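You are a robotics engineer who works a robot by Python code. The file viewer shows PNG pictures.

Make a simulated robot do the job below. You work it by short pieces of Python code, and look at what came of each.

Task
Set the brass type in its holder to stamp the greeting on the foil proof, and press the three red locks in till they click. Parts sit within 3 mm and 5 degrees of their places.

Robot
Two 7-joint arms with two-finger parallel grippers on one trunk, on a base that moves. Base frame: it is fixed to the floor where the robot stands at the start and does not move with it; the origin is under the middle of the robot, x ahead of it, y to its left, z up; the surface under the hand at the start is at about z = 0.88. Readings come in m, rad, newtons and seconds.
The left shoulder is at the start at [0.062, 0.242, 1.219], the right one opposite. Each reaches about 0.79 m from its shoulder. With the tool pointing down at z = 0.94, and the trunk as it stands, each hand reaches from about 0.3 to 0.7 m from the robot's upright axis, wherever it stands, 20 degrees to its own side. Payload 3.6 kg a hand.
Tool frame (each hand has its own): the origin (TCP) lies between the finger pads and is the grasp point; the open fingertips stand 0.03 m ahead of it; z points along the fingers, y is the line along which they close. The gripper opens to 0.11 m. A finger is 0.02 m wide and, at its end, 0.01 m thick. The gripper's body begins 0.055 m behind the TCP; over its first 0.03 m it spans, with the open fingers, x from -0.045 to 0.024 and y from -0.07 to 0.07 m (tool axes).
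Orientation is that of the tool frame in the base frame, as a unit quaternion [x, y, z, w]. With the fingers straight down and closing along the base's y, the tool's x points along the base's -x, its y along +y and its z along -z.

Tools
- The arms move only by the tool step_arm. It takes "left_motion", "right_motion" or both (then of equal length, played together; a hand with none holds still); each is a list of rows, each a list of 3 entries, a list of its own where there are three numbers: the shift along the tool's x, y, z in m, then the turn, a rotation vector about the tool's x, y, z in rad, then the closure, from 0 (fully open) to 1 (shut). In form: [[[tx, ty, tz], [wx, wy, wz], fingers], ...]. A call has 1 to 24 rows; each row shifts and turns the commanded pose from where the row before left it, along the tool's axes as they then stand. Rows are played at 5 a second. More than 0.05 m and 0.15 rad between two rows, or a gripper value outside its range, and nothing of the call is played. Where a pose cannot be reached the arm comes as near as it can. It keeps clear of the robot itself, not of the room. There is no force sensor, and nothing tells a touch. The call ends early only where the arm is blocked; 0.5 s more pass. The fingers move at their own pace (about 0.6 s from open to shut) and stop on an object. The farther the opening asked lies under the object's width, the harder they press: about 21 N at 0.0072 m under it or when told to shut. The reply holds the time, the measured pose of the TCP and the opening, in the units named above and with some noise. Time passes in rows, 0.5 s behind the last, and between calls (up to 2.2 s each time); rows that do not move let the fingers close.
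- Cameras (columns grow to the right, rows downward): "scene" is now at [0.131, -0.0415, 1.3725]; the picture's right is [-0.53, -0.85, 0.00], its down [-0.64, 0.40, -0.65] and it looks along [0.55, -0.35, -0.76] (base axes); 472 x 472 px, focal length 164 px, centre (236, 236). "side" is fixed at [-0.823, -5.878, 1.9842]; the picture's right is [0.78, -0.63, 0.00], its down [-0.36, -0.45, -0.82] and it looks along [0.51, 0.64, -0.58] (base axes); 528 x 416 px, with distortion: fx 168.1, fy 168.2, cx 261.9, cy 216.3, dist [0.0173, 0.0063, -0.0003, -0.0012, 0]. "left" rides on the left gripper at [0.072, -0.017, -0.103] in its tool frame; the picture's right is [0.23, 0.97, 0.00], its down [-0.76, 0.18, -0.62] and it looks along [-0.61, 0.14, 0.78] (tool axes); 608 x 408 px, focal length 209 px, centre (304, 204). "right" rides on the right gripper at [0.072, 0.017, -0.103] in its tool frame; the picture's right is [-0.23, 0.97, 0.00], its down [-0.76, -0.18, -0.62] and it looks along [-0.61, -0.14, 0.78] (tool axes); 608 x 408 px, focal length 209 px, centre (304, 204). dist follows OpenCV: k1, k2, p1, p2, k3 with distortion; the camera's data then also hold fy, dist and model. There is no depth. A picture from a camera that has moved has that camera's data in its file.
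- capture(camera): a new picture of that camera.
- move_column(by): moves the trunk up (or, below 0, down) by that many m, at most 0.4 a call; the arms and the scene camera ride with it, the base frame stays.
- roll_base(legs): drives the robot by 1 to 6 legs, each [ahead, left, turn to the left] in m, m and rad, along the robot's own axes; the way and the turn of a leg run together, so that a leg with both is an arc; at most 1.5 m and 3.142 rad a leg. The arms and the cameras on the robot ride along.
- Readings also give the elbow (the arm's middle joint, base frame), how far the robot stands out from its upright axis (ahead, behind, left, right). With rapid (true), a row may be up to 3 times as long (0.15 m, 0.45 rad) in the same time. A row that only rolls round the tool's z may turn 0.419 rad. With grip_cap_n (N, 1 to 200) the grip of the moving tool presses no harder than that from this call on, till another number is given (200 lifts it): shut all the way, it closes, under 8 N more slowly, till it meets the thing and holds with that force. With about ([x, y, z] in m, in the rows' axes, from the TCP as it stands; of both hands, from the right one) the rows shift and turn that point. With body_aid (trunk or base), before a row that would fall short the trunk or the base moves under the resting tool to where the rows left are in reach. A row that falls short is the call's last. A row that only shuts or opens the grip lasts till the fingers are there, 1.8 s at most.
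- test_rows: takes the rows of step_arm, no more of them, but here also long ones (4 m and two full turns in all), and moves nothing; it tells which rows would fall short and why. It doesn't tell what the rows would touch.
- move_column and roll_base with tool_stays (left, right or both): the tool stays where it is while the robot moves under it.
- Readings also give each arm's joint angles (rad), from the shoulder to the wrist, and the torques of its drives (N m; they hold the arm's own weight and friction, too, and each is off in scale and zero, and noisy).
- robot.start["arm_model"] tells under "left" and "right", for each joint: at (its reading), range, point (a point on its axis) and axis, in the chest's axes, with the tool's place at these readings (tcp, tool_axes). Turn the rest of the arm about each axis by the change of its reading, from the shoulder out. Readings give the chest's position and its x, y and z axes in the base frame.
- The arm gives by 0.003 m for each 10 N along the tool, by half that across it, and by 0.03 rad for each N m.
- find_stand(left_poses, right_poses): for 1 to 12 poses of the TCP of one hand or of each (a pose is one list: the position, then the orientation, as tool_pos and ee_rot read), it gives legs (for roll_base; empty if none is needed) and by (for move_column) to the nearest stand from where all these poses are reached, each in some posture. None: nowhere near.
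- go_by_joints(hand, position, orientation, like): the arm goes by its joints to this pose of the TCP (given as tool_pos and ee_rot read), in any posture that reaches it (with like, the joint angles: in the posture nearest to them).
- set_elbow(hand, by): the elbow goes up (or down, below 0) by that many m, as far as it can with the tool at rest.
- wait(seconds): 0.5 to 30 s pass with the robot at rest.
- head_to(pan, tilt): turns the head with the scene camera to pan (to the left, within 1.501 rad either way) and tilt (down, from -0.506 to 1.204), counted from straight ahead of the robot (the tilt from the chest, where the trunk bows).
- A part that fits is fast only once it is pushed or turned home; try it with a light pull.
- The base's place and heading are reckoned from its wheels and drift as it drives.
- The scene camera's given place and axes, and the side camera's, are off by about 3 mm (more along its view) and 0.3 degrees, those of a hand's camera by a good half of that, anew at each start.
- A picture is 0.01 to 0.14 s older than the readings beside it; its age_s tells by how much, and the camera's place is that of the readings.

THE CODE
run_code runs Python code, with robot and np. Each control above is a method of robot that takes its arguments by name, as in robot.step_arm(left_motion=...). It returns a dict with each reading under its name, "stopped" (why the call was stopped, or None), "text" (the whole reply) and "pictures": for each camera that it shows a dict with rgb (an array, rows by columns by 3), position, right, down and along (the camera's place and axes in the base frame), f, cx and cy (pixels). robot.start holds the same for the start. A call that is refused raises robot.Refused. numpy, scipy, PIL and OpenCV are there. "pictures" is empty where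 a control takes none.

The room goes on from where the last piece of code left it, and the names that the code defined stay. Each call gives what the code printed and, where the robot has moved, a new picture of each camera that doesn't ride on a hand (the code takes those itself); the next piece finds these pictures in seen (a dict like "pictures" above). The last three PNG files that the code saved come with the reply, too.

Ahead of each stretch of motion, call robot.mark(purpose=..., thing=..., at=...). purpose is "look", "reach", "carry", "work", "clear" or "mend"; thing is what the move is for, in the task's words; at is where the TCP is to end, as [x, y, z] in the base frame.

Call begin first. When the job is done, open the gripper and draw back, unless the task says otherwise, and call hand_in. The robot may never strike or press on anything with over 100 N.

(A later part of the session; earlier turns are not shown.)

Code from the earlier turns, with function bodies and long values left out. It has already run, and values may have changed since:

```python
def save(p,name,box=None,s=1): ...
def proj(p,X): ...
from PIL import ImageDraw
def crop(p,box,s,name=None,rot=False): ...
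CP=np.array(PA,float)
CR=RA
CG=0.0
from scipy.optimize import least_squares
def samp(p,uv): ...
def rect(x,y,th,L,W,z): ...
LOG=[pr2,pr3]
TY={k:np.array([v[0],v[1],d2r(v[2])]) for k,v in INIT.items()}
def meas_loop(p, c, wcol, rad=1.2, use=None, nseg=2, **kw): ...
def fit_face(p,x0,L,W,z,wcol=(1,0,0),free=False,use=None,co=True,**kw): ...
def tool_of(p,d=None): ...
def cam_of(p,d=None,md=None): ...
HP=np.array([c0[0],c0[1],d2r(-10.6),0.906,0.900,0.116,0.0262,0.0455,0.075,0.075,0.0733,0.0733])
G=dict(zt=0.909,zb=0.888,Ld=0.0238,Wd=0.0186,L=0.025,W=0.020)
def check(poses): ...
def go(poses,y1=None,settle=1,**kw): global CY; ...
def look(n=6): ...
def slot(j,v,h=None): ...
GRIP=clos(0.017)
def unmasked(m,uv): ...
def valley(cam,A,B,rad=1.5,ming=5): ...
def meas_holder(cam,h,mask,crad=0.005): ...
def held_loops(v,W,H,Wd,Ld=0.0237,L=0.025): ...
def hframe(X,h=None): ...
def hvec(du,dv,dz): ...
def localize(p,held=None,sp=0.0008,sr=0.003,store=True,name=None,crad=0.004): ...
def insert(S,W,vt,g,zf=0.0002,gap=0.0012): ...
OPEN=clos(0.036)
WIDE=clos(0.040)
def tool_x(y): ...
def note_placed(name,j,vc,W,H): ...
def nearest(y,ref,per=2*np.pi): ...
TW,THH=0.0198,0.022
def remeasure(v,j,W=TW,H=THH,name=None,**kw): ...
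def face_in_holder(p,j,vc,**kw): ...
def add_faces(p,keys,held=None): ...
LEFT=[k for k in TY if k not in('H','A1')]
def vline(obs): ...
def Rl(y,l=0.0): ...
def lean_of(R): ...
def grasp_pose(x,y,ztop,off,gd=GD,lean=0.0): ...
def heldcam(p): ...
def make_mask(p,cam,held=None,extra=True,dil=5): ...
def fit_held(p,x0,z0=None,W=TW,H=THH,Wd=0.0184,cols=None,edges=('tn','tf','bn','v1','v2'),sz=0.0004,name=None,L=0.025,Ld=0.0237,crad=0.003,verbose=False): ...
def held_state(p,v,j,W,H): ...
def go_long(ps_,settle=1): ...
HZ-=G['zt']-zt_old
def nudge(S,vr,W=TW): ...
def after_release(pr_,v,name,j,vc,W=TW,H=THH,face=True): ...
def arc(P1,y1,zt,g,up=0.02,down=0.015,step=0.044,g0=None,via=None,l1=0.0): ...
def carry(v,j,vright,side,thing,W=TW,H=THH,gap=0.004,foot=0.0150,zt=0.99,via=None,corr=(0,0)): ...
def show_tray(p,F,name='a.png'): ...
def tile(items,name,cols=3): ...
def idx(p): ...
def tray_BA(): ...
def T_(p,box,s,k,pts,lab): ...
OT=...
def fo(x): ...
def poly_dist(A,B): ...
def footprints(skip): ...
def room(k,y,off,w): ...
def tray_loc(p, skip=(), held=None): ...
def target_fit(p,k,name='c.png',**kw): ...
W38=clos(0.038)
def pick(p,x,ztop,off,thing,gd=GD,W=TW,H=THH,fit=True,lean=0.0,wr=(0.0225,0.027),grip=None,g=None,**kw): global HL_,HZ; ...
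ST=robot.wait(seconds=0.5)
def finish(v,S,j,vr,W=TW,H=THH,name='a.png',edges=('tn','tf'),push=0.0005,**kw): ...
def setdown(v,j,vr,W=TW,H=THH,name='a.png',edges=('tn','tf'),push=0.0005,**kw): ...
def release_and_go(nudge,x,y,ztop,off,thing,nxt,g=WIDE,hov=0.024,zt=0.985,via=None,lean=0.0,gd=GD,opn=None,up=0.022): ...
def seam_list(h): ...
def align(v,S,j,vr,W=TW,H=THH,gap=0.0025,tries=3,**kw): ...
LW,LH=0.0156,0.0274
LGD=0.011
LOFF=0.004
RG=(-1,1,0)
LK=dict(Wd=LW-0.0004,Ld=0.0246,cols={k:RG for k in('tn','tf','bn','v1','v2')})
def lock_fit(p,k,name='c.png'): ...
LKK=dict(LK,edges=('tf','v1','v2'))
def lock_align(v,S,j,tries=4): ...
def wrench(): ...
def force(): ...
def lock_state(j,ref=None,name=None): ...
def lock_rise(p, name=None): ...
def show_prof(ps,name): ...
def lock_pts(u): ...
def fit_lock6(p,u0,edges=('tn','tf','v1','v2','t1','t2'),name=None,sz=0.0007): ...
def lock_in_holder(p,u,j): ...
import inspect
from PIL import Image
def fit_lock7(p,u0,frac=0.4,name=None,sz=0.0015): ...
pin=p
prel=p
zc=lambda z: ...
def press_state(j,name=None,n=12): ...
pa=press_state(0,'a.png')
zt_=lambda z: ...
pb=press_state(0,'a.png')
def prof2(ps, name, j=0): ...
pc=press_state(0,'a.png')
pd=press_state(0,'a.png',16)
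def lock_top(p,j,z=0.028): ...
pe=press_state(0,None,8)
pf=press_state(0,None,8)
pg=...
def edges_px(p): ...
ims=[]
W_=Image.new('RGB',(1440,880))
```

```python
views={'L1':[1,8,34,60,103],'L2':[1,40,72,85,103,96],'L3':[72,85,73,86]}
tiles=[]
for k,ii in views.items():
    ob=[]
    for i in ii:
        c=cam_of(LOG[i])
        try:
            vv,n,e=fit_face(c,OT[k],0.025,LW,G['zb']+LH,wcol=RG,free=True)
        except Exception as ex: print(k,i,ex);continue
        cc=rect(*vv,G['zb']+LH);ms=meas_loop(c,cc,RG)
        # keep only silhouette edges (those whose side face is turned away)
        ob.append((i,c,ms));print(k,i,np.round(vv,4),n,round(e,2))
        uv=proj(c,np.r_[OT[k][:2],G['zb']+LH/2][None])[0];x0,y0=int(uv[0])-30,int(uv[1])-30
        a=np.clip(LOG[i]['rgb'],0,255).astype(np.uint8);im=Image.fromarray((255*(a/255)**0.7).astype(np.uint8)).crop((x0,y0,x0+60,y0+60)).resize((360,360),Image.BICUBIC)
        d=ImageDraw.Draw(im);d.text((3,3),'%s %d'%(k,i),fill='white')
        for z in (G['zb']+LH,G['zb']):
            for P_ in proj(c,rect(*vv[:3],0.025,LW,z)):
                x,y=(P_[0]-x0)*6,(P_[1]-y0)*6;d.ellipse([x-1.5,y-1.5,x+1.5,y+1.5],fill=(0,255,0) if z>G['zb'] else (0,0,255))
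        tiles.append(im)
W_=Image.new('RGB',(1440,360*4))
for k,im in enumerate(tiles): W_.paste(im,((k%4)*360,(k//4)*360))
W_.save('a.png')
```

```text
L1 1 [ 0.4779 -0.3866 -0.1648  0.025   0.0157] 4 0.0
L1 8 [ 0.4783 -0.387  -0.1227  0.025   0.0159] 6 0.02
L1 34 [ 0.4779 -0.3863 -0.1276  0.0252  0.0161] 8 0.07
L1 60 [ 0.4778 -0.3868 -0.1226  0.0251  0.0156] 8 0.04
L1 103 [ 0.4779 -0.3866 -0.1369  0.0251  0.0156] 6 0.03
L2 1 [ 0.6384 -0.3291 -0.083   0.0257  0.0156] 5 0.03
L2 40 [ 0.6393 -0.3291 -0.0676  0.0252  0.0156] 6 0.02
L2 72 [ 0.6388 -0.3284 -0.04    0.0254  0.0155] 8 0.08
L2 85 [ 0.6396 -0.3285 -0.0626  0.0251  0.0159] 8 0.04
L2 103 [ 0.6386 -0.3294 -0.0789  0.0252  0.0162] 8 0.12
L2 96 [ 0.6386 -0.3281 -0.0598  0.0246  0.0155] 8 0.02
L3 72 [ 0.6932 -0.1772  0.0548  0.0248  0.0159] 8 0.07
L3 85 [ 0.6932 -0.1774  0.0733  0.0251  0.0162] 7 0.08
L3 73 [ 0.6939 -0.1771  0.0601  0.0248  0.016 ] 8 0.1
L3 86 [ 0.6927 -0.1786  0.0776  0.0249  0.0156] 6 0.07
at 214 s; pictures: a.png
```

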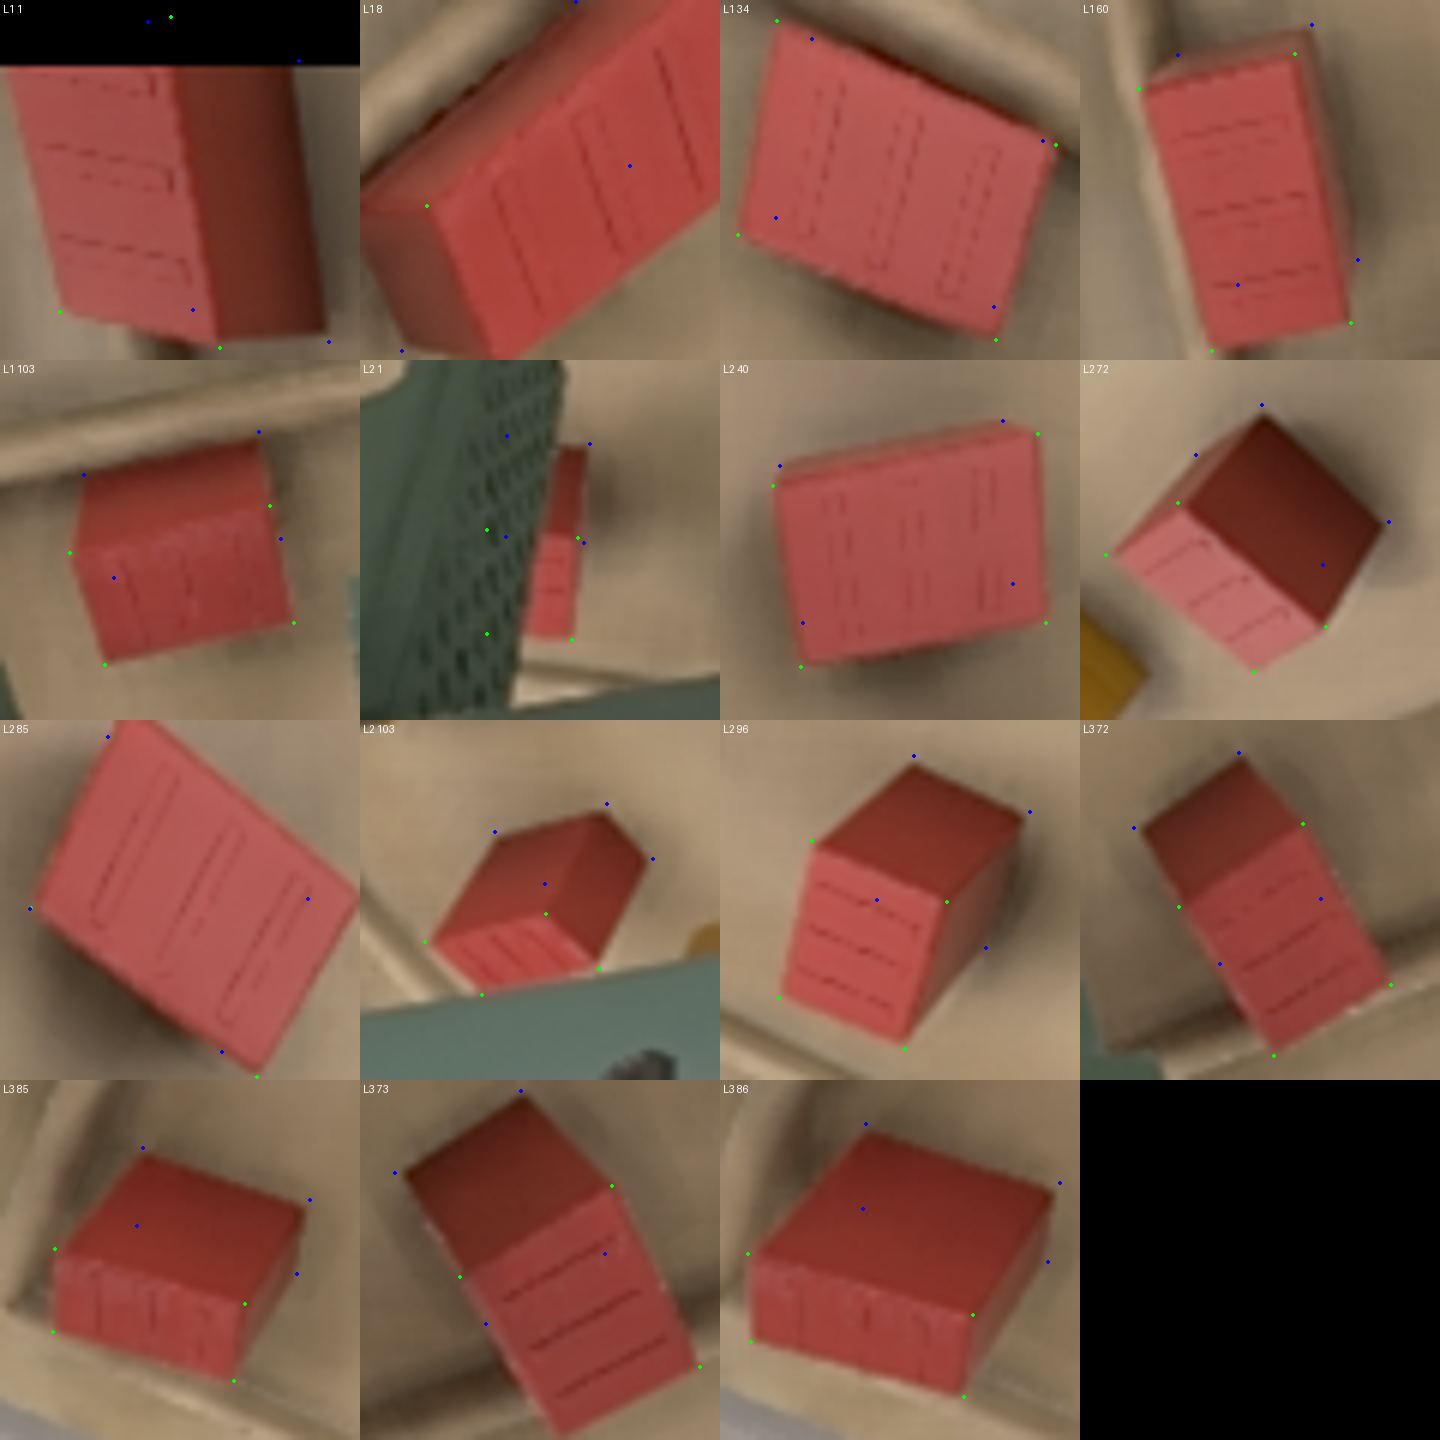

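```python
robot.mark(purpose='mend',thing='red lock',at=list(zc(0.0475)))
go([(CP,CR,OPEN)],settle=0,quiet=True,grip_cap_n=200)
ph=press_state(0,'a.png',16)
def lock_top2(p,j,z=0.028):
    vv,n,e=fit_face(cam_of(p),np.r_[slot(j,0.1082)[:2],HP[2]],0.025,LW,HP[4]+z,wcol=RG,free=True);h=hframe(np.r_[vv[:2],0])
    return np.round([(h[0]-(1-j)*HP[7])*1e3,h[1]*1e3,np.degrees(vv[2]-HP[2]),vv[3]*1e3,vv[4]*1e3,n,e],2)
for q in [prel,pd,pe,ph]: print(lock_top2(q,0))
_=prof2([prel,pd,pe,ph],'b.png')
```

```text
loc {'o': 34, 'g1': 2, 'f1': 2, 'g2': 3, 'f2': 3, 's': 6} d [-1.  -0.5 -0.1  2.6 -4.7 -1. ] rms 0.4 tool-cmd [ 0.   -0.6   0.98]
  tool u -0.34 v 110.12; tips over floor 26.13 (cmd 25.15) F [-3.5  0.4  4.6] w 0.0362
[ -0.18 109.23  -0.81  25.52  16.98   8.     0.09]
[ -0.11 108.4    0.64  25.21  16.25   8.     0.02]
[ -0.1  108.42   0.7   25.15  16.46   8.     0.06]
[ -0.1  108.54   0.75  25.38  15.6    6.     0.04]
at 214 s; pictures: scene, side, a.png, b.png
```

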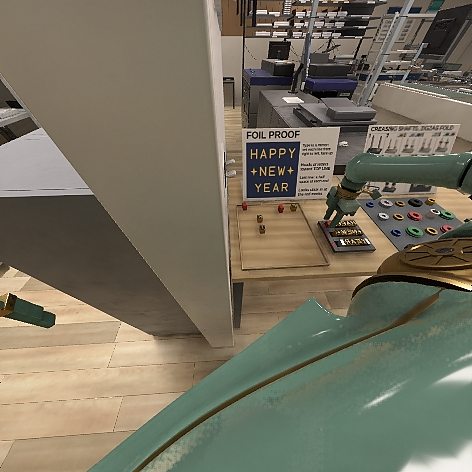

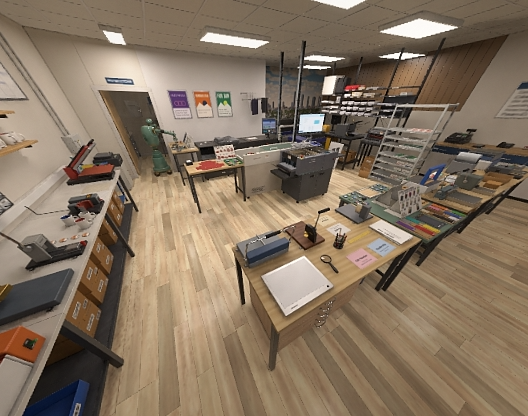

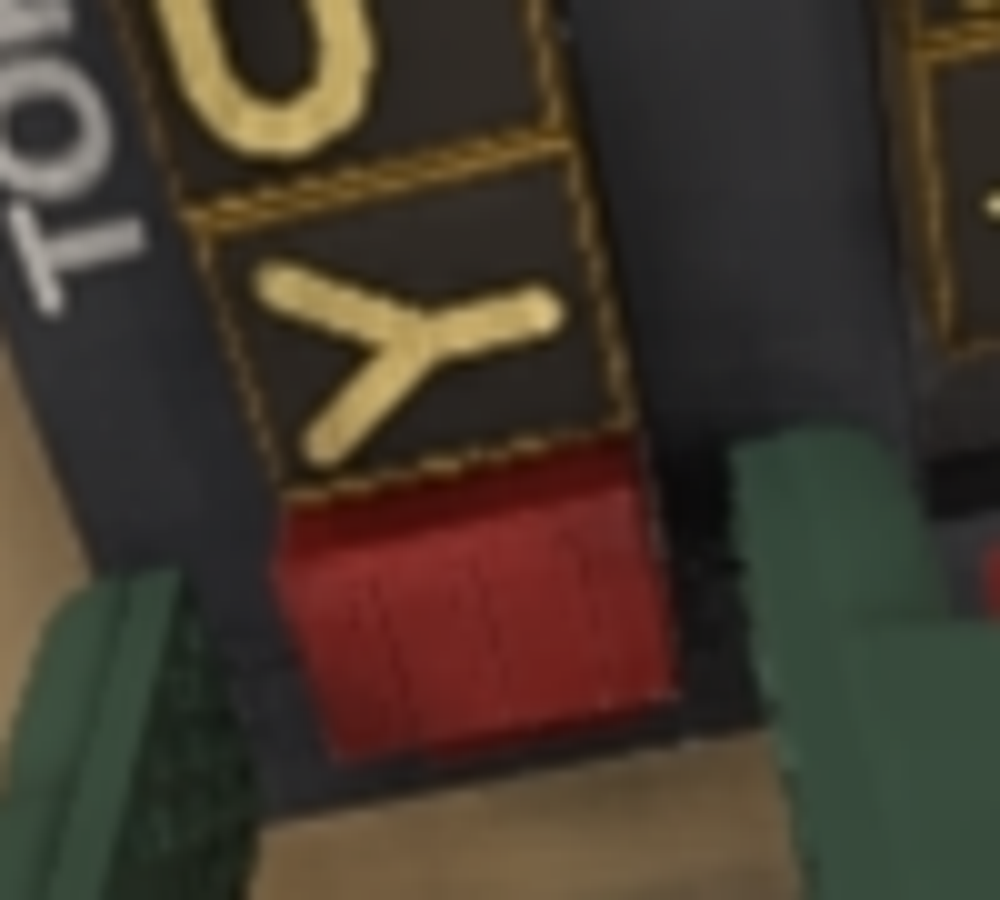

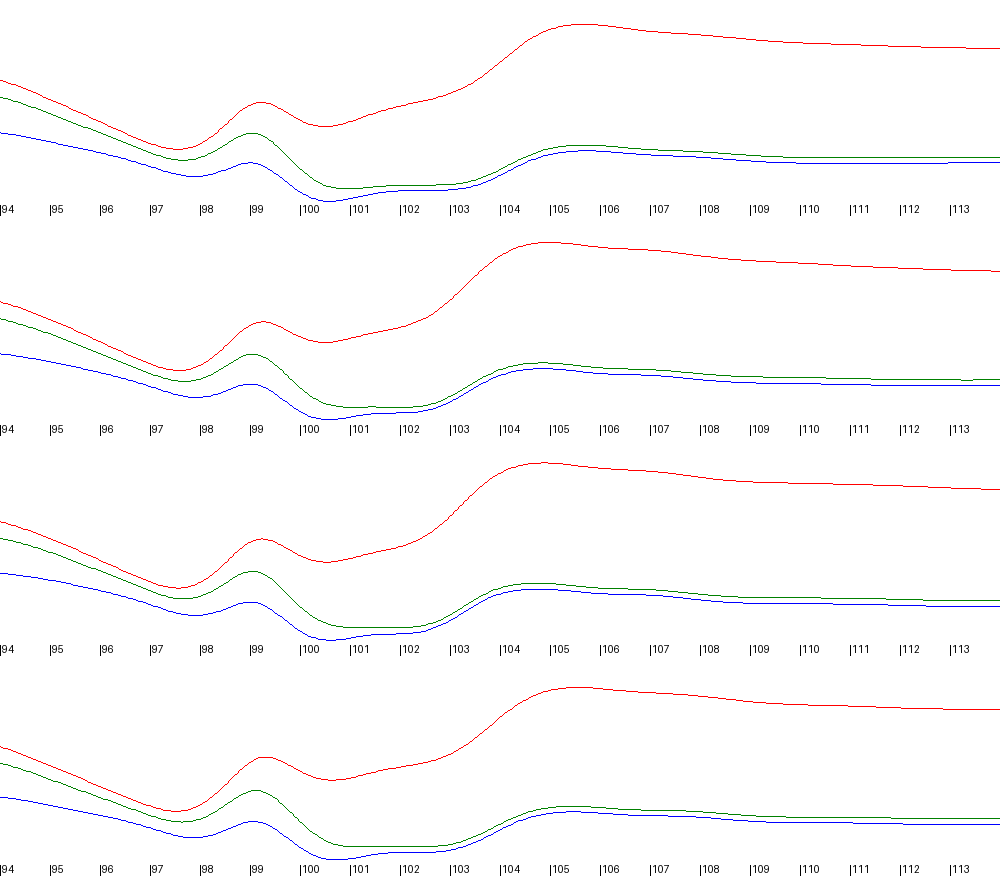

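```python
go([(zc(0.050)+hvec(-0.0003,0,0),CR,OPEN),(zc(0.0462)+hvec(-0.0004,0,0),CR,OPEN)],settle=1,quiet=True)
pi_=press_state(0,None,12);print(lock_top2(pi_,0))
```

```text
loc {'o': 23, 'g1': 1, 'f1': 2, 'g2': 3, 'f2': 3, 's': 6} d [ 0.3 -0.4  1.9  4.2 -5.7 -0.8] rms 0.65 tool-cmd [0.96 0.17 0.42]
  tool u 0.06 v 111.06; tips over floor 18.27 (cmd 17.85) F [-4.4 -0.   5.3] w 0.0362
[  0.15 109.11  -0.81  25.32  16.59   8.     0.03]
at 215 s; pictures: scene, side
```

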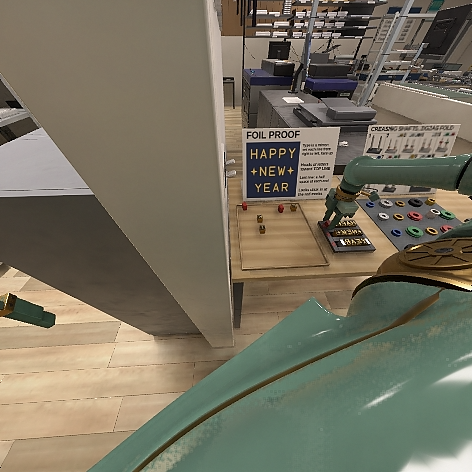

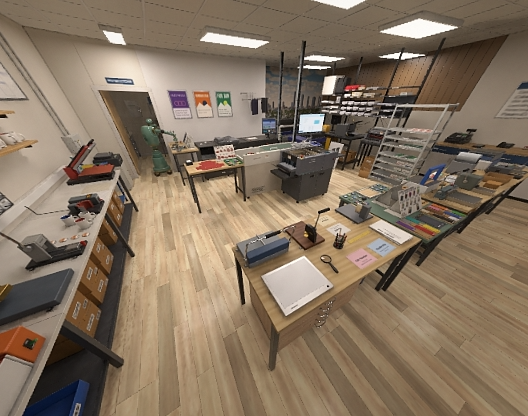

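```python
from scipy.ndimage import gaussian_filter,map_coordinates
def gray(p,s=0.8):
    if 'g' not in p: p['g']=gaussian_filter(np.asarray(p['rgb'],float)[...,0],s)
    return p['g']
def dense_pts():
    X=[]
    for j in range(3):
        v0,v1=(0.022,0.097) if j<2 else (0.02,0.087)
        for v_ in np.arange(v0,v1,0.0007):
            for u_ in np.arange(-0.0105,0.0106,0.0007): X.append(np.r_[(slot(j,v_)+hvec(u_,0,0))[:2],HP[4]+THH])
    for v_ in np.arange(0.035,0.090,0.0006):
        for u_ in np.arange(0.0195,0.029,0.0006): X.append(np.r_[(slot(0,v_)+hvec(u_,0,0))[:2],HP[3]])
    for j in (1,2):
        for v_ in np.arange(0.119,0.130,0.0006):
            for u_ in np.arange(-0.011,0.011,0.0006): X.append(np.r_[(slot(j,v_)+hvec(u_,0,0))[:2],HP[3]])
    return np.array(X)
DP=dense_pts()
def dense(p,ref,store=True,held=(0.003,0.02,LW,LH)):
    cr=cam_of(ref);ur=proj(cr,DP);c0=cam_of(p);u0_=proj(c0,DP)
    ins=lambda a:(a[:,0]>6)&(a[:,0]<602)&(a[:,1]>6)&(a[:,1]<400)
    ok=ins(ur)&ins(u0_);ok[ok]=unmasked(make_mask(ref,cr,held),ur[ok])&unmasked(make_mask(p,c0,held),u0_[ok])
    X=DP[ok];sm=lambda q,a:map_coordinates(gray(q),[a[:,1]-0.5,a[:,0]-0.5],order=3,prefilter=False)
    I0=sm(ref,ur[ok])
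    f=lambda x:np.r_[(sm(p,proj(cam_of(p,x[:6]),X))*(1+x[6])+x[7]*100-I0)/30,x[:3]/0.003,x[3:6]/0.01]
    r=least_squares(f,np.r_[p.get('d',np.zeros(6)),0,0],loss='soft_l1',f_scale=0.3,x_scale=[1e-3]*3+[3e-3]*3+[.05,.05],diff_step=None,jac='3-point')
    if store: p['d']=r.x[:6]
    return len(X),round(float(np.sqrt(np.mean(r.fun[:len(X)]**2))*30),1)
for nm,q in [('107',LOG[107]),('108',LOG[108]),('109',LOG[109]),('110',LOG[110]),('114',LOG[114]),('115',LOG[115]),('116',LOG[116]),('117',LOG[117]),('118',LOG[118]),('124',LOG[124]),('125',LOG[125]),('127',LOG[127]),('pin',pin),('prel',prel),('pa',pa),('pb',pb),('pc',pc),('pe',pe),('pf',pf),('pg',pg),('ph',ph),('pi',pi_)]:
    a=hframe(tool_of(q)[0]);e=dense(q,pd);t=hframe(tool_of(q)[0]);c=hframe(q['cmd'][0])
    print(nm,e,'old',np.round((a-[HP[7],0,HP[4]])*1e3,2),'new',np.round((t-[HP[7],0,HP[4]])*1e3,2),'tool-cmd',np.round((t-c)*1e3,2))
for q in [prel,pd,pe,ph,pi_]: print(lock_top2(q,0))
```

```text
107 (2520, 2.6) old [ -0.67 111.09  49.95] new [ -0.89 111.18  50.11] tool-cmd [ 1.39 -0.34  1.33]
108 (2520, 2.6) old [ -0.54 111.33  45.55] new [ -0.56 111.5   45.46] tool-cmd [ 1.71 -0.02  2.69]
109 (2520, 2.6) old [ -0.5  111.4   45.19] new [ -0.59 111.52  45.18] tool-cmd [1.68 0.   8.41]
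110 (2520, 2.9) old [ -1.42 111.5   49.99] new [ -1.79 111.63  50.26] tool-cmd [0.48 0.11 0.99]
114 (2520, 2.9) old [ -0.58 111.72  45.87] new [ -0.61 111.89  45.82] tool-cmd [-0.86  0.37  8.05]
115 (2520, 2.6) old [ -0.55 111.86  45.11] new [ -0.59 112.01  45.05] tool-cmd [-0.84  0.5  13.27]
116 (2520, 2.7) old [ -0.27 111.8   44.42] new [ -0.41 111.91  44.45] tool-cmd [-1.45  0.39  1.17]
117 (2520, 2.3) old [  0.96 110.96  47.61] new [  1.01 111.08  47.48] tool-cmd [-0.43 -0.43 -0.29]
118 (2520, 2.5) old [  0.5  111.41  51.42] new [  0.27 111.56  51.61] tool-cmd [-0.68 -0.26  0.33]
124 (2520, 3.1) old [  1.1  110.89  53.81] new [  0.86 111.12  54.04] tool-cmd [-1.48 -0.3   6.57]
125 (2520, 2.7) old [  0.89 110.91  53.3 ] new [  0.59 111.1   53.61] tool-cmd [-3.06 -1.02  1.63]
127 (2520, 3.3) old [  0.72 110.98  53.31] new [  0.39 111.26  53.54] tool-cmd [-1.75 -0.85  5.06]
pin (2520, 3.3) old [  0.31 110.64  49.39] new [  0.28 110.78  49.38] tool-cmd [-0.36 -0.44  0.5 ]
prel (2484, 1.7) old [  0.61 110.89  48.76] new [  0.61 110.96  48.76] tool-cmd [-0.03 -0.26 -0.11]
pa (2520, 4.4) old [  0.75 110.18  61.81] new [  0.58 110.41  61.99] tool-cmd [-0.07 -0.8  -0.01]
pb (2520, 4.9) old [  0.66 110.71  56.59] new [  0.4  111.04  56.76] tool-cmd [-0.24 -0.17  5.41]
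pc (2520, 4.5) old [  0.43 110.76  56.63] new [  0.23 111.15  56.71] tool-cmd [-0.41 -0.06 12.86]
pe (2442, 1.7) old [ -0.82 111.8   49.73] new [ -0.9  111.88  49.75] tool-cmd [0.15 1.17 1.25]
pf (2520, 2.8) old [ -0.78 112.12  49.93] new [ -0.8  112.38  49.86] tool-cmd [0.25 1.67 1.36]
pg (2520, 2.9) old [ -0.57 111.35  53.78] new [ -0.65 111.63  53.79] tool-cmd [-0.2   0.91  0.29]
ph (2451, 2.0) old [ -0.34 110.12  54.48] new [ -0.33 110.28  54.46] tool-cmd [ 0.12 -0.44  0.96]
pi (2473, 2.1) old [  0.06 111.06  46.62] new [ -0.18 110.7   47.37] tool-cmd [ 0.67 -0.02  1.17]
[ -0.18 109.26  -0.84  25.52  16.97   8.     0.09]
[ -0.11 108.4    0.64  25.21  16.25   8.     0.02]
[ -0.16 108.47   0.71  25.16  16.45   8.     0.06]
[ -0.13 108.59   0.7   25.37  15.6    6.     0.04]
[  0.02 109.07  -0.93  25.48  16.65   8.     0.03]
at 215 s; pictures: none, as the robot has not moved
```

```python
def near_edge(p,j=0):
    c=cam_of(p);vs=np.arange(0.096,0.112,0.00002);us=np.linspace(-0.008,0.008,17)
    X=np.array([np.c_[np.array([(slot(j,0)+hvec(u_,0,0))[:2]])+np.outer(vs,hvec(0,1,0)[:2]),np.full(len(vs),HP[4]+THH)] for u_ in us])
    pr=samp(p,proj(c,X.reshape(-1,3))).reshape(len(us),len(vs),3).mean(0)
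    g=np.gradient(pr[:,1]+pr[:,2],vs);m=vs>0.1014;i=np.argmax(g*m)
    return round(vs[i]*1e3,2)
def st(j=0,ref=None,n=10,tag=''):
    p=look(n);p['d']=np.zeros(6);e=dense(p,ref or pd);e=dense(p,ref or pd);t=hframe(tool_of(p)[0]);c=hframe(p['cmd'][0])
    print(tag,e,'tool',np.round((t-[(1-j)*HP[7],0,HP[4]])*1e3,2),'tool-cmd',np.round((t-c)*1e3,2),'edge',near_edge(p,j),'F',force(),'w',ST['right_grip_width'])
    return p
print([near_edge(q) for q in [prel,pd,pe,pf,pg,ph,pi_]])
robot.mark(purpose='work',thing='red lock',at=list(CP+[0,0,-0.008]))
go([(CP,CR,GRIP)],settle=0,quiet=True);Q=[st(tag='grip')]
for dz in (0.0015,0.0015,0.0015):
    go([(CP+[0,0,-dz],CR,GRIP)],settle=0,quiet=True);Q.append(st(tag='down'))
```

```text
[np.float64(104.18), np.float64(103.34), np.float64(103.32), np.float64(102.86), np.float64(103.8), np.float64(103.9), np.float64(104.08)]
grip (2520, 2.8) tool [ -0.22 111.    46.38] tool-cmd [0.64 0.29 0.18] edge 104.36 F [-5.3  0.   4.2] w 0.0243
down (2520, 2.8) tool [ -0.61 111.    46.29] tool-cmd [0.24 0.28 1.59] edge 104.3 F [-1.  -0.3 -2.1] w 0.0243
down (2520, 2.3) tool [ -0.48 111.04  46.15] tool-cmd [0.38 0.32 2.95] edge 104.24 F [-3.6  0.4  1.6] w 0.0243
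down (2520, 2.6) tool [ -0.36 110.69  45.22] tool-cmd [ 0.5  -0.03  3.52] edge 103.46 F [-0.1  0.1 -6.3] w 0.0243
at 217 s; pictures: scene, side
```

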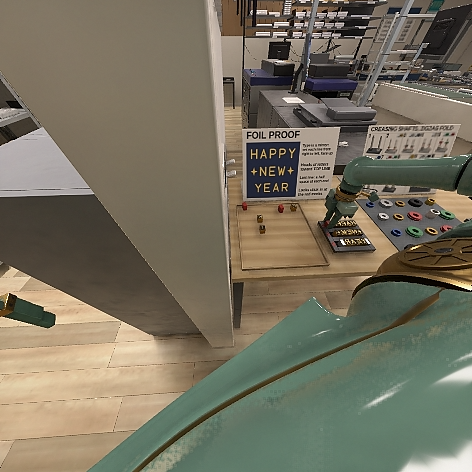

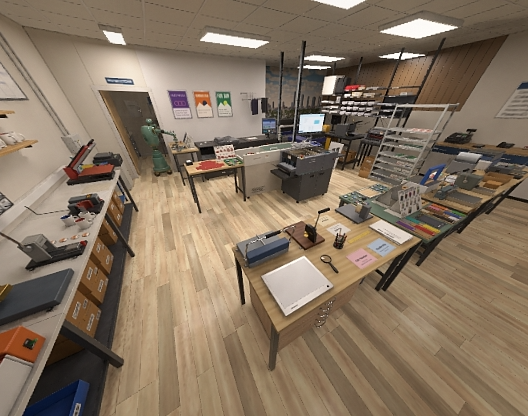

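```python
go([(CP+[0,0,-0.0025],CR,GRIP),(CP+[0,0,-0.005],CR,GRIP)],settle=0,quiet=True);Q.append(st(tag='press'))
zt0=hframe(tool_of(Q[-1])[0])[2]
Pn=np.r_[CP[:2],zt0-0.0005]
go([((CP+Pn)/2,CR,GRIP),(Pn,CR,GRIP)],settle=0,quiet=True);Q.append(st(tag='eased'))
```

```text
press (2520, 3.0) tool [ -0.4  110.77  45.21] tool-cmd [0.46 0.05 8.51] edge 103.5 F [  1.1   0.2 -20. ] w 0.0243
eased (2520, 2.6) tool [ -0.41 110.76  45.17] tool-cmd [0.44 0.04 0.46] edge 103.44 F [-4.7  0.5  2.3] w 0.0243
at 218 s; pictures: scene, side
```

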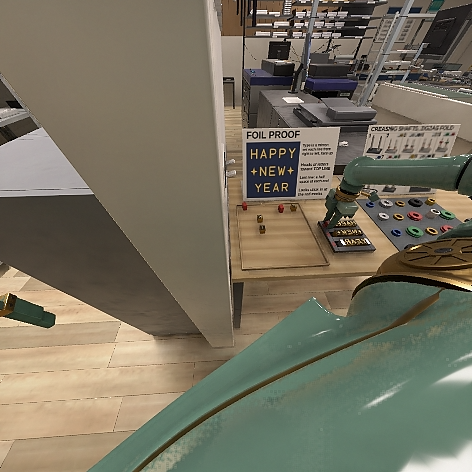

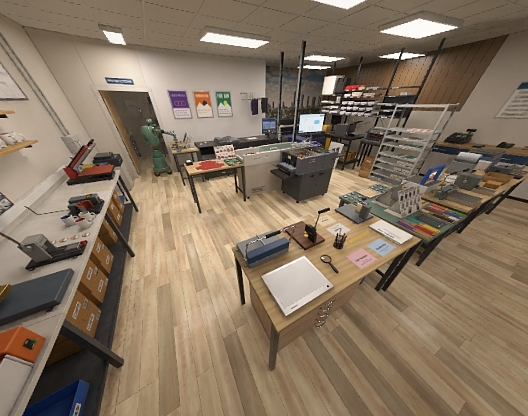

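```python
go([(CP+[0,0,0.0011],CR,GRIP)],settle=0,quiet=True);Q.append(st(tag='pull'))
```

```text
pull (2520, 2.9) tool [ -0.38 110.72  45.21] tool-cmd [ 0.48  0.   -0.6 ] edge 103.46 F [-2.2  0.2  5.1] w 0.0243
at 219 s; pictures: scene, side
```

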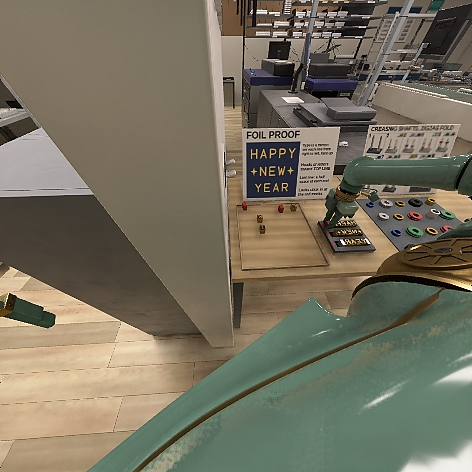

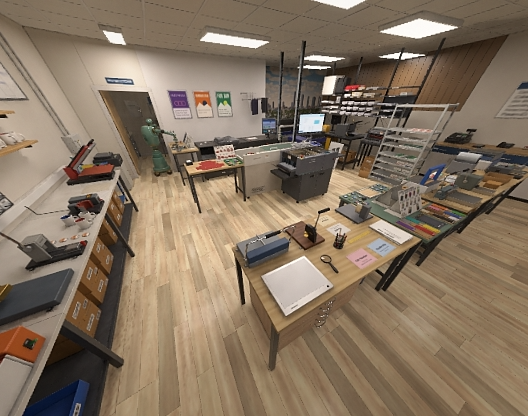

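```python
go([(CP+[0,0,0.0007],CR,GRIP)],settle=0,quiet=True);Q.append(st(tag='pull'))
```

```text
pull (2520, 2.9) tool [ -0.32 110.72  45.2 ] tool-cmd [ 0.54  0.   -1.31] edge 103.48 F [-1.7  0.3 10.6] w 0.0243
at 219 s; pictures: scene, side
```

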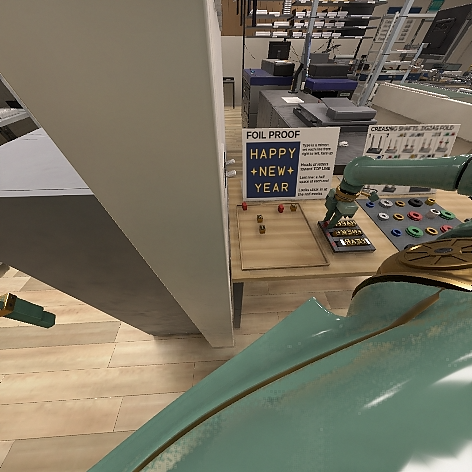

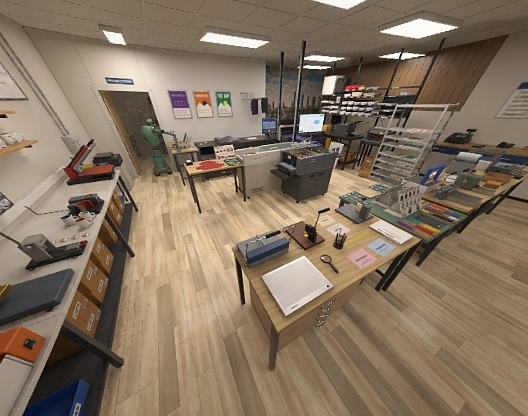

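```python
robot.mark(purpose='clear',thing='red lock',at=list(CP+[0,0,-0.0018]))
go([(CP+[0,0,-0.0018],CR,GRIP),(CP+[0,0,-0.0018],CR,GRIP),(CP+[0,0,-0.0018],CR,OPEN)],settle=0,quiet=True)
p1=st(tag='released',n=16);print(lock_top2(p1,0),'home',lock_top2(pd,0),'on catch',lock_top2(pi_,0))
crop(p1,(255,105,355,195),10,'a.png')
print({k:TY[k] for k in LEFT},OT,0.11*(1-WIDE),0.11*(1-W38),LK,LKK)
```

```text
released (2413, 2.8) tool [ -1.32 109.47  44.88] tool-cmd [-0.46 -1.25  0.17] edge 103.54 F [-1.9  0.1  2.9] w 0.0363
[ -0.18 108.54   0.26  25.3   16.58   8.     0.12] home [ -0.11 108.4    0.64  25.21  16.25   8.     0.02] on catch [  0.02 109.07  -0.93  25.48  16.65   8.     0.03]
{'F': array([ 0.6346, -0.3888, -0.19  ]), 'K': array([ 0.6032, -0.2181, -0.1695]), 'T': array([ 0.5425, -0.2069, -0.1794])} {'L1': array([ 0.4777, -0.3867, -0.1421]), 'L2': array([ 0.6396, -0.3288, -0.0579]), 'L3': array([ 0.6941, -0.1766,  0.0686]), 'HA': array([ 0.5804, -0.2508, -0.8657]), 'HB': array([ 0.5635, -0.1549,  1.3304])} 0.04 0.038 {'Wd': 0.0152, 'Ld': 0.0246, 'cols': {'tn': (-1, 1, 0), 'tf': (-1, 1, 0), 'bn': (-1, 1, 0), 'v1': (-1, 1, 0), 'v2': (-1, 1, 0)}} {'Wd': 0.0152, 'Ld': 0.0246, 'cols': {'tn': (-1, 1, 0), 'tf': (-1, 1, 0), 'bn': (-1, 1, 0), 'v1': (-1, 1, 0), 'v2': (-1, 1, 0)}, 'edges': ('tf', 'v1', 'v2')}
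at 220 s; pictures: scene, side, a.png
```

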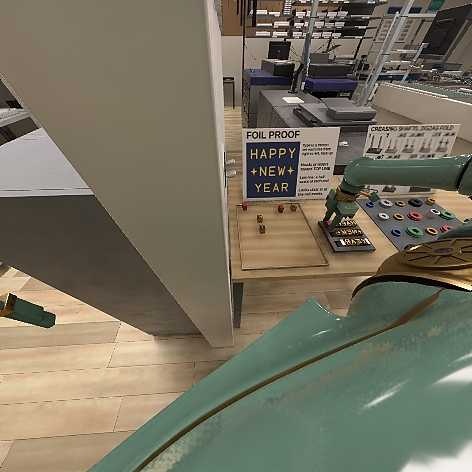

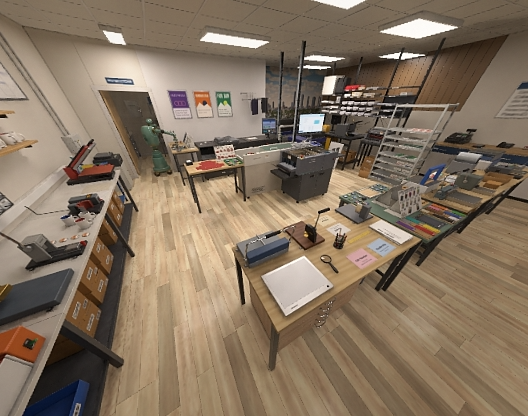

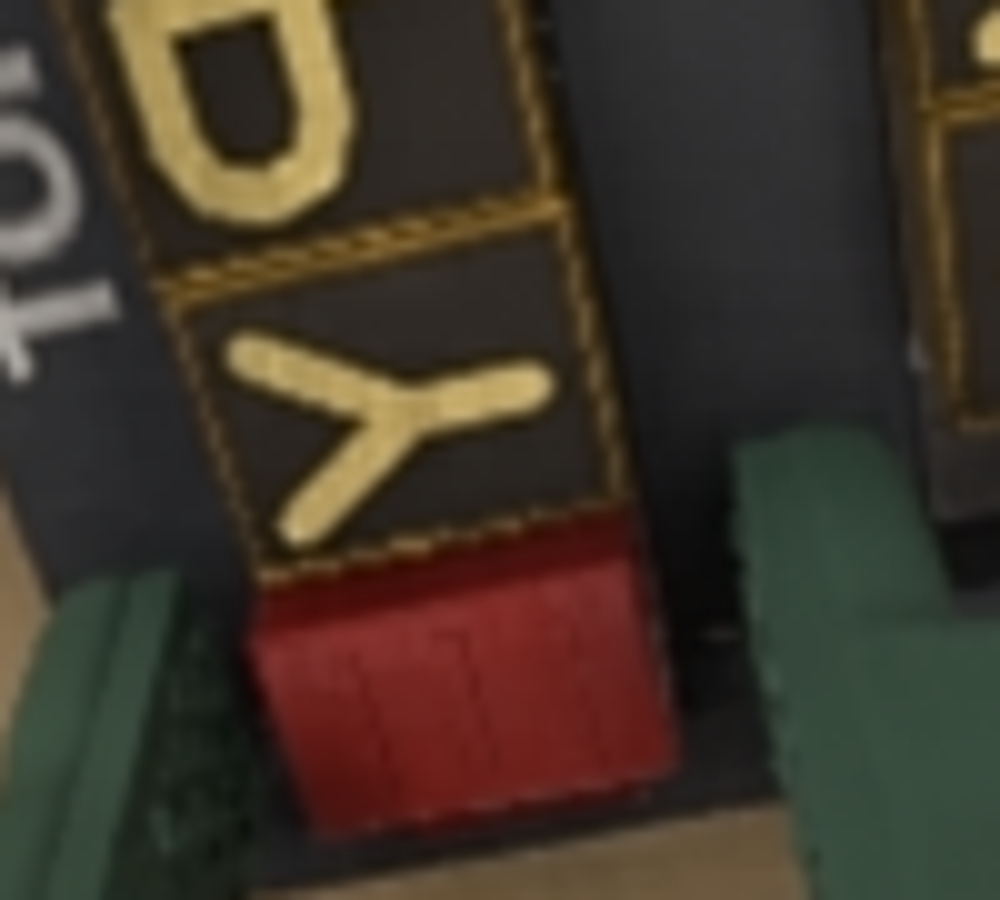

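```python
note_placed('L1',0,0.1084,LW,0.028)
x=OT['L2'].copy();x[:2]=[0.6394,-0.3288];OT['L2']=x;y=x[2]+np.pi/2
P1=grasp_pose(x,y,G['zb']+LH,LOFF,LGD)+[0,0,0.026]
ps_=arc(P1,y,0.985,WIDE,up=0.022,down=0.010,g0=OPEN)
print(len(ps_),check(ps_));assert check(ps_).startswith('every')
robot.mark(purpose='reach',thing='red lock',at=list(P1))
go_long(ps_,settle=1)
p=look(8);x=lock_fit(p,'L2')
save(p['rgb'],'a.png') if False else Image.fromarray(np.clip(p['rgb'],0,255).astype(np.uint8)).resize((1216,816),Image.LANCZOS).save('a.png')
```

```text
8 every row is in reach
t 222.4 stop None cmd [ 0.6396 -0.3248  0.9573] err mm [ 1.5  1.2 -0.2] rot [0.    0.    0.003] w 0.0403 q [ 1.11  1.05 -0.9   1.23  1.92 -1.99 -0.46]
[ 0.6395 -0.3295 -0.0506  0.025   0.0162] [ 0.6394 -0.3288 -0.0579] 8 0.12137057388891927
at 222 s; pictures: scene, side, c.png, a.png
```

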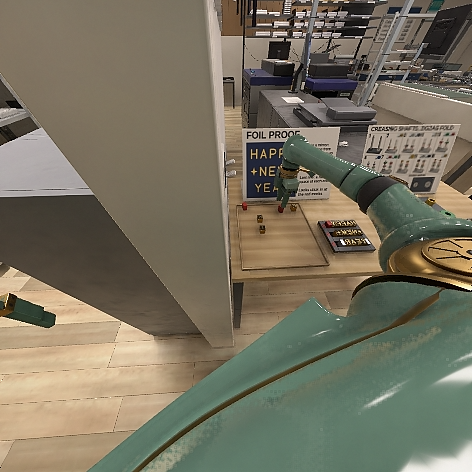

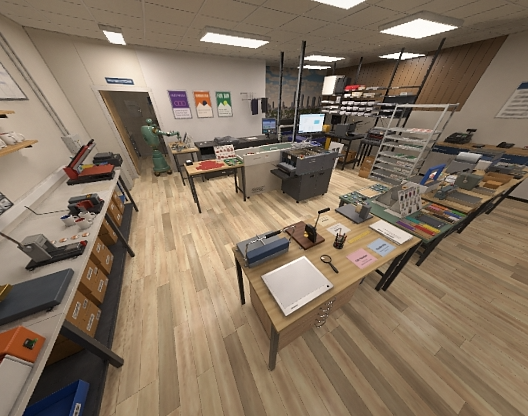

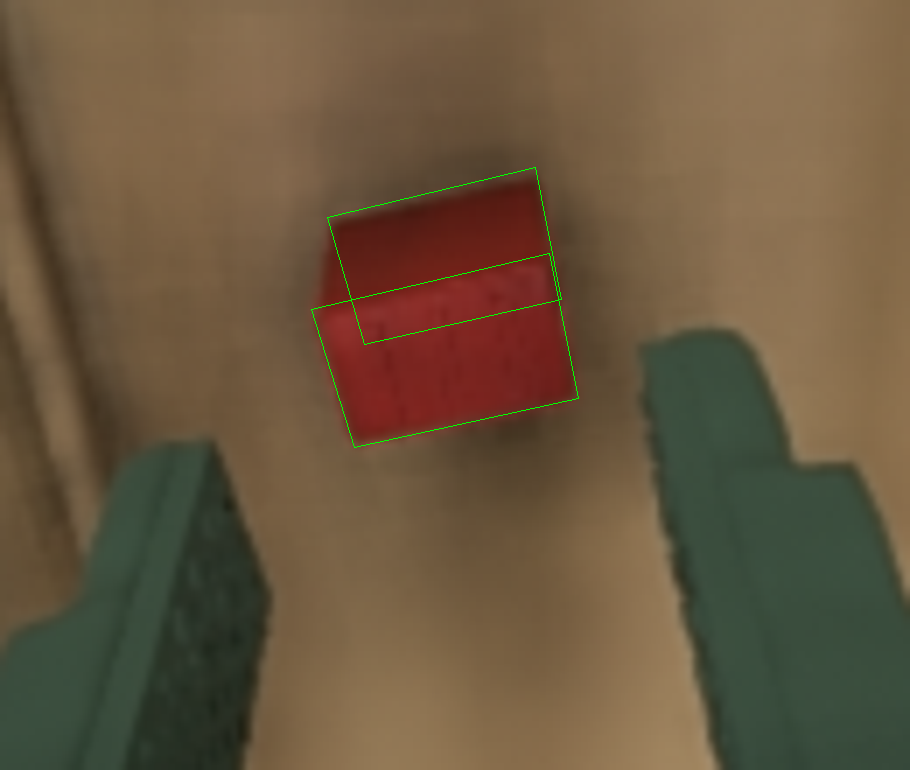

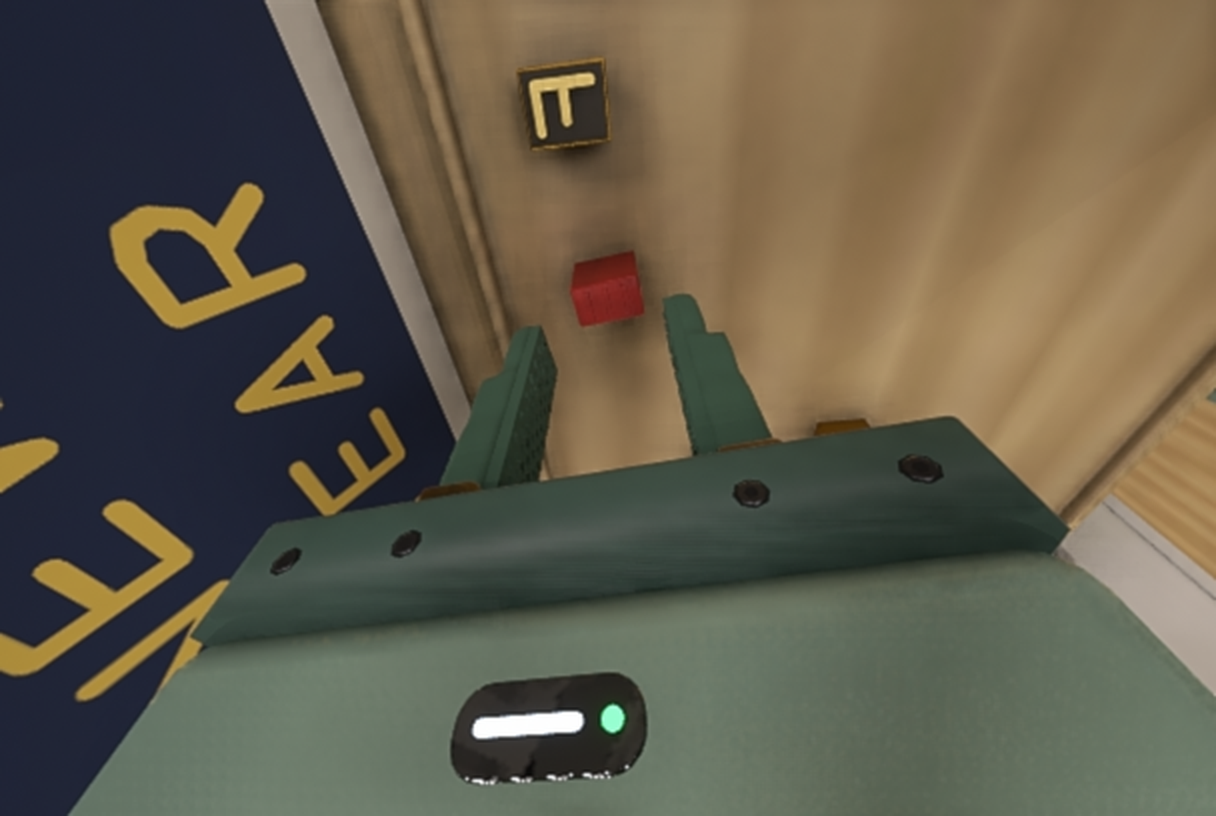

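```python
q,v=pick(p,x,G['zb']+LH,LOFF,'red lock',gd=LGD,W=LW,H=LH,name='c.png',**LK)
print(HZ,ST['right_grip_width']);LEFTO=['L3']
p=carry(v,1,0.0999,1,'red lock',W=LW,H=LH,gap=0.0030,zt=0.982)
v=fit_held(p,v[0],v[2],W=LW,H=LH,name='b.png',crad=0.0009,**LKK);S=held_state(p,v,1,LW,LH)
t=hframe(tool_of(p)[0]);print((t-[0,0,HP[4]])*1e3)
crop(p,(190,90,400,215),6,'a.png')
```

```text
t 223.7 stop None cmd [ 0.6377 -0.3269  0.9315] err mm [-0.  -1.2 -0.2] rot [ 0.001  0.001 -0.   ] w 0.0246 q [ 1.06  1.05 -0.89  1.22  1.87 -1.91 -0.52]
held mm [ 2.09  0.16 17.51] deg [-0.9  0.1] tf0.3 tf-0.0 bn-0.0 bn-0.1 v1-0.1 v20.0
0.017372792107100188 0.0246
t 226.1 stop None cmd [ 0.4483 -0.4502  0.9532] err mm [-0.6 -0.4 -1.1] rot [-0.004 -0.001  0.004] w 0.0245 q [ 0.85  1.86 -1.2   1.88  2.01 -1.28 -0.67]
loc {'o': 30, 'g2': 3, 'f2': 3, 's': 3} d [ 0.2 -1.4 -0.1  3.5 -1.5 -2.7] rms 0.24 tool-cmd [-0.55 -1.89 -0.82]
held mm [ 2.52  0.29 17.45] deg [-0.1  0. ] tf0.1 tf-0.1 v1-0.1 v20.0
  line 1 du -0.38 (foot -0.33); right side top 100.53 foot 100.62; over floor 14.24 mm; yaw 0.08 deg
[ -0.1822 110.8262  59.0939]
at 226 s; pictures: scene, side, c.png, b.png, a.png
```

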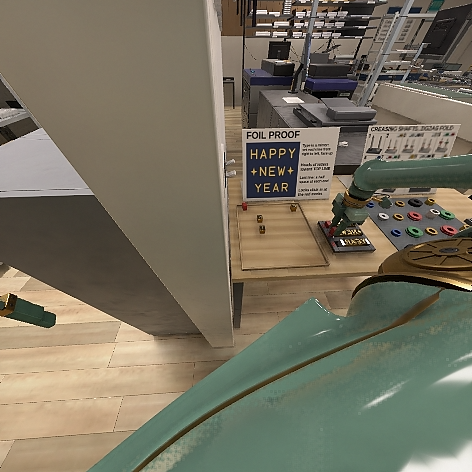

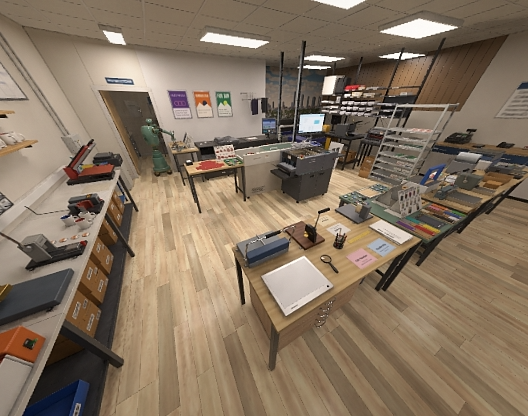

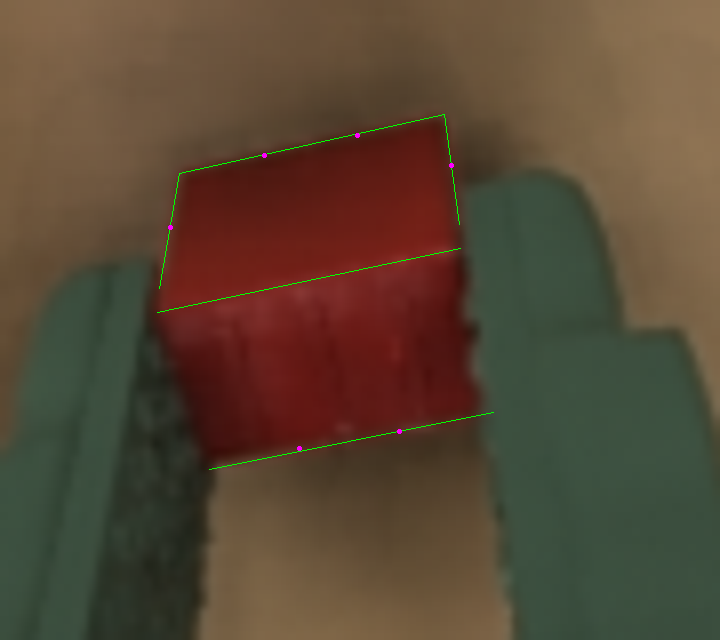

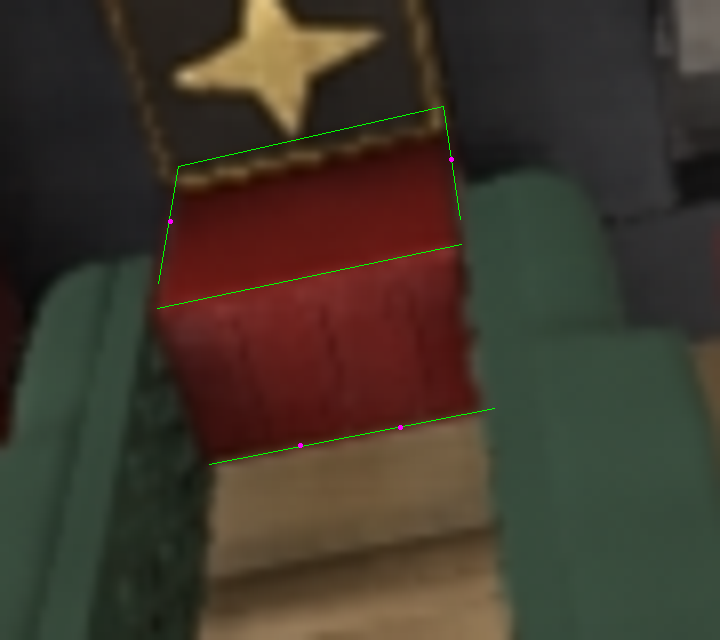

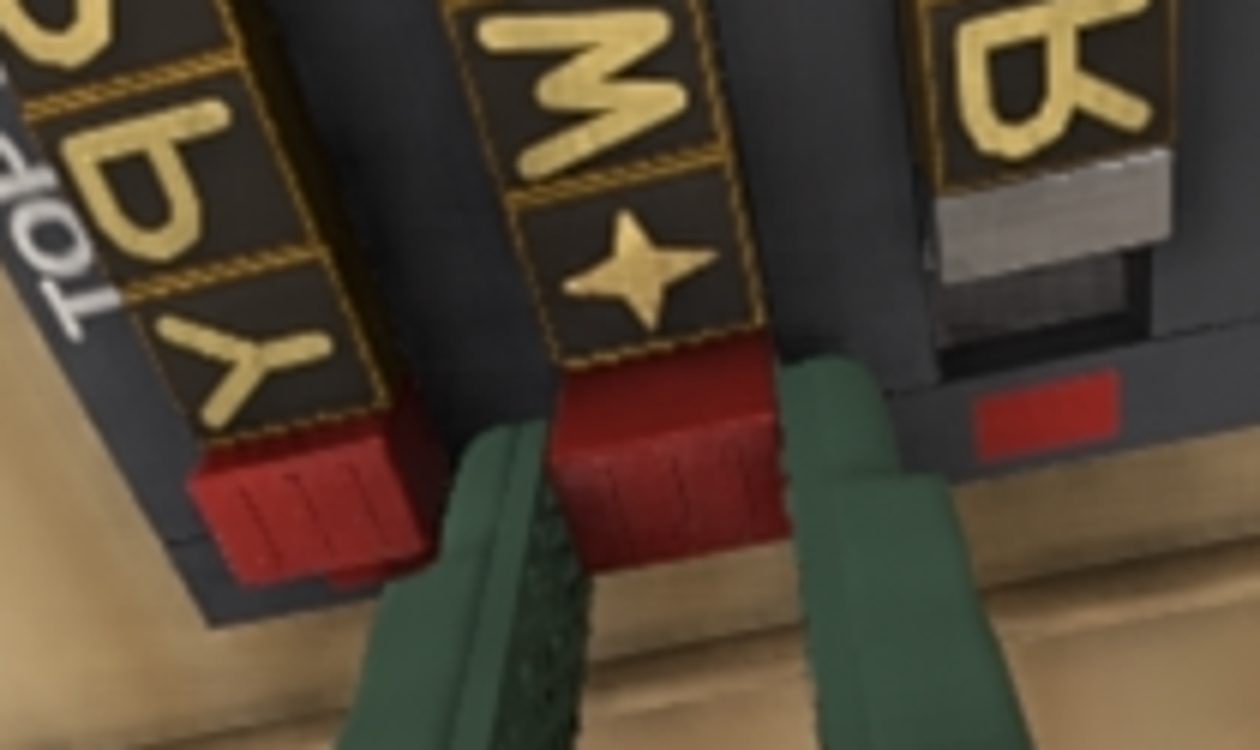

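```python
print('star',face_in_holder(p,1,0.0897),'Y',face_in_holder(p,0,0.0897))
for z in (0.026,0.027,0.028): print(z,lock_top2(p,0,z))
pH2=p
P0=CP.copy();off_z=hframe(tool_of(p)[0])[2]-CP[2]
robot.mark(purpose='carry',thing='red lock',at=list(np.r_[P0[:2],HP[4]+0.047]))
go([(P0+hvec(0.0002,0,-0.006),CR,CG),(P0+hvec(0.0002,0,-0.0115),CR,CG)],settle=1,quiet=True)
p=lock_state(1,name='a.png')
```

```text
star [ 0.34 89.65  0.    6.    0.41] Y [-0.04 89.6   0.15  8.    0.43]
0.026 [  0.95 109.28   0.11  25.53  16.29   7.     0.02]
0.027 [  0.49 108.77   0.1   25.35  16.18   7.     0.02]
0.028 [  0.02 108.27   0.1   25.16  16.06   7.     0.02]
loc {'o': 32, 'g2': 2, 'f2': 3, 's': 3} d [ 0.  -0.7  1.   2.  -4.2 -1.8] rms 0.32 tool-cmd [-0.3  -2.23  0.79]
  tool u 0.32 v 110.54; z over rim 38.61; foot if no slip 4.43 mm F [-0.8  1.4 -1.6] [4.21, 12.52, 9.85, -0.17, 0.11, 0.57, -0.04] w 0.0245
at 227 s; pictures: scene, side, a.png
```

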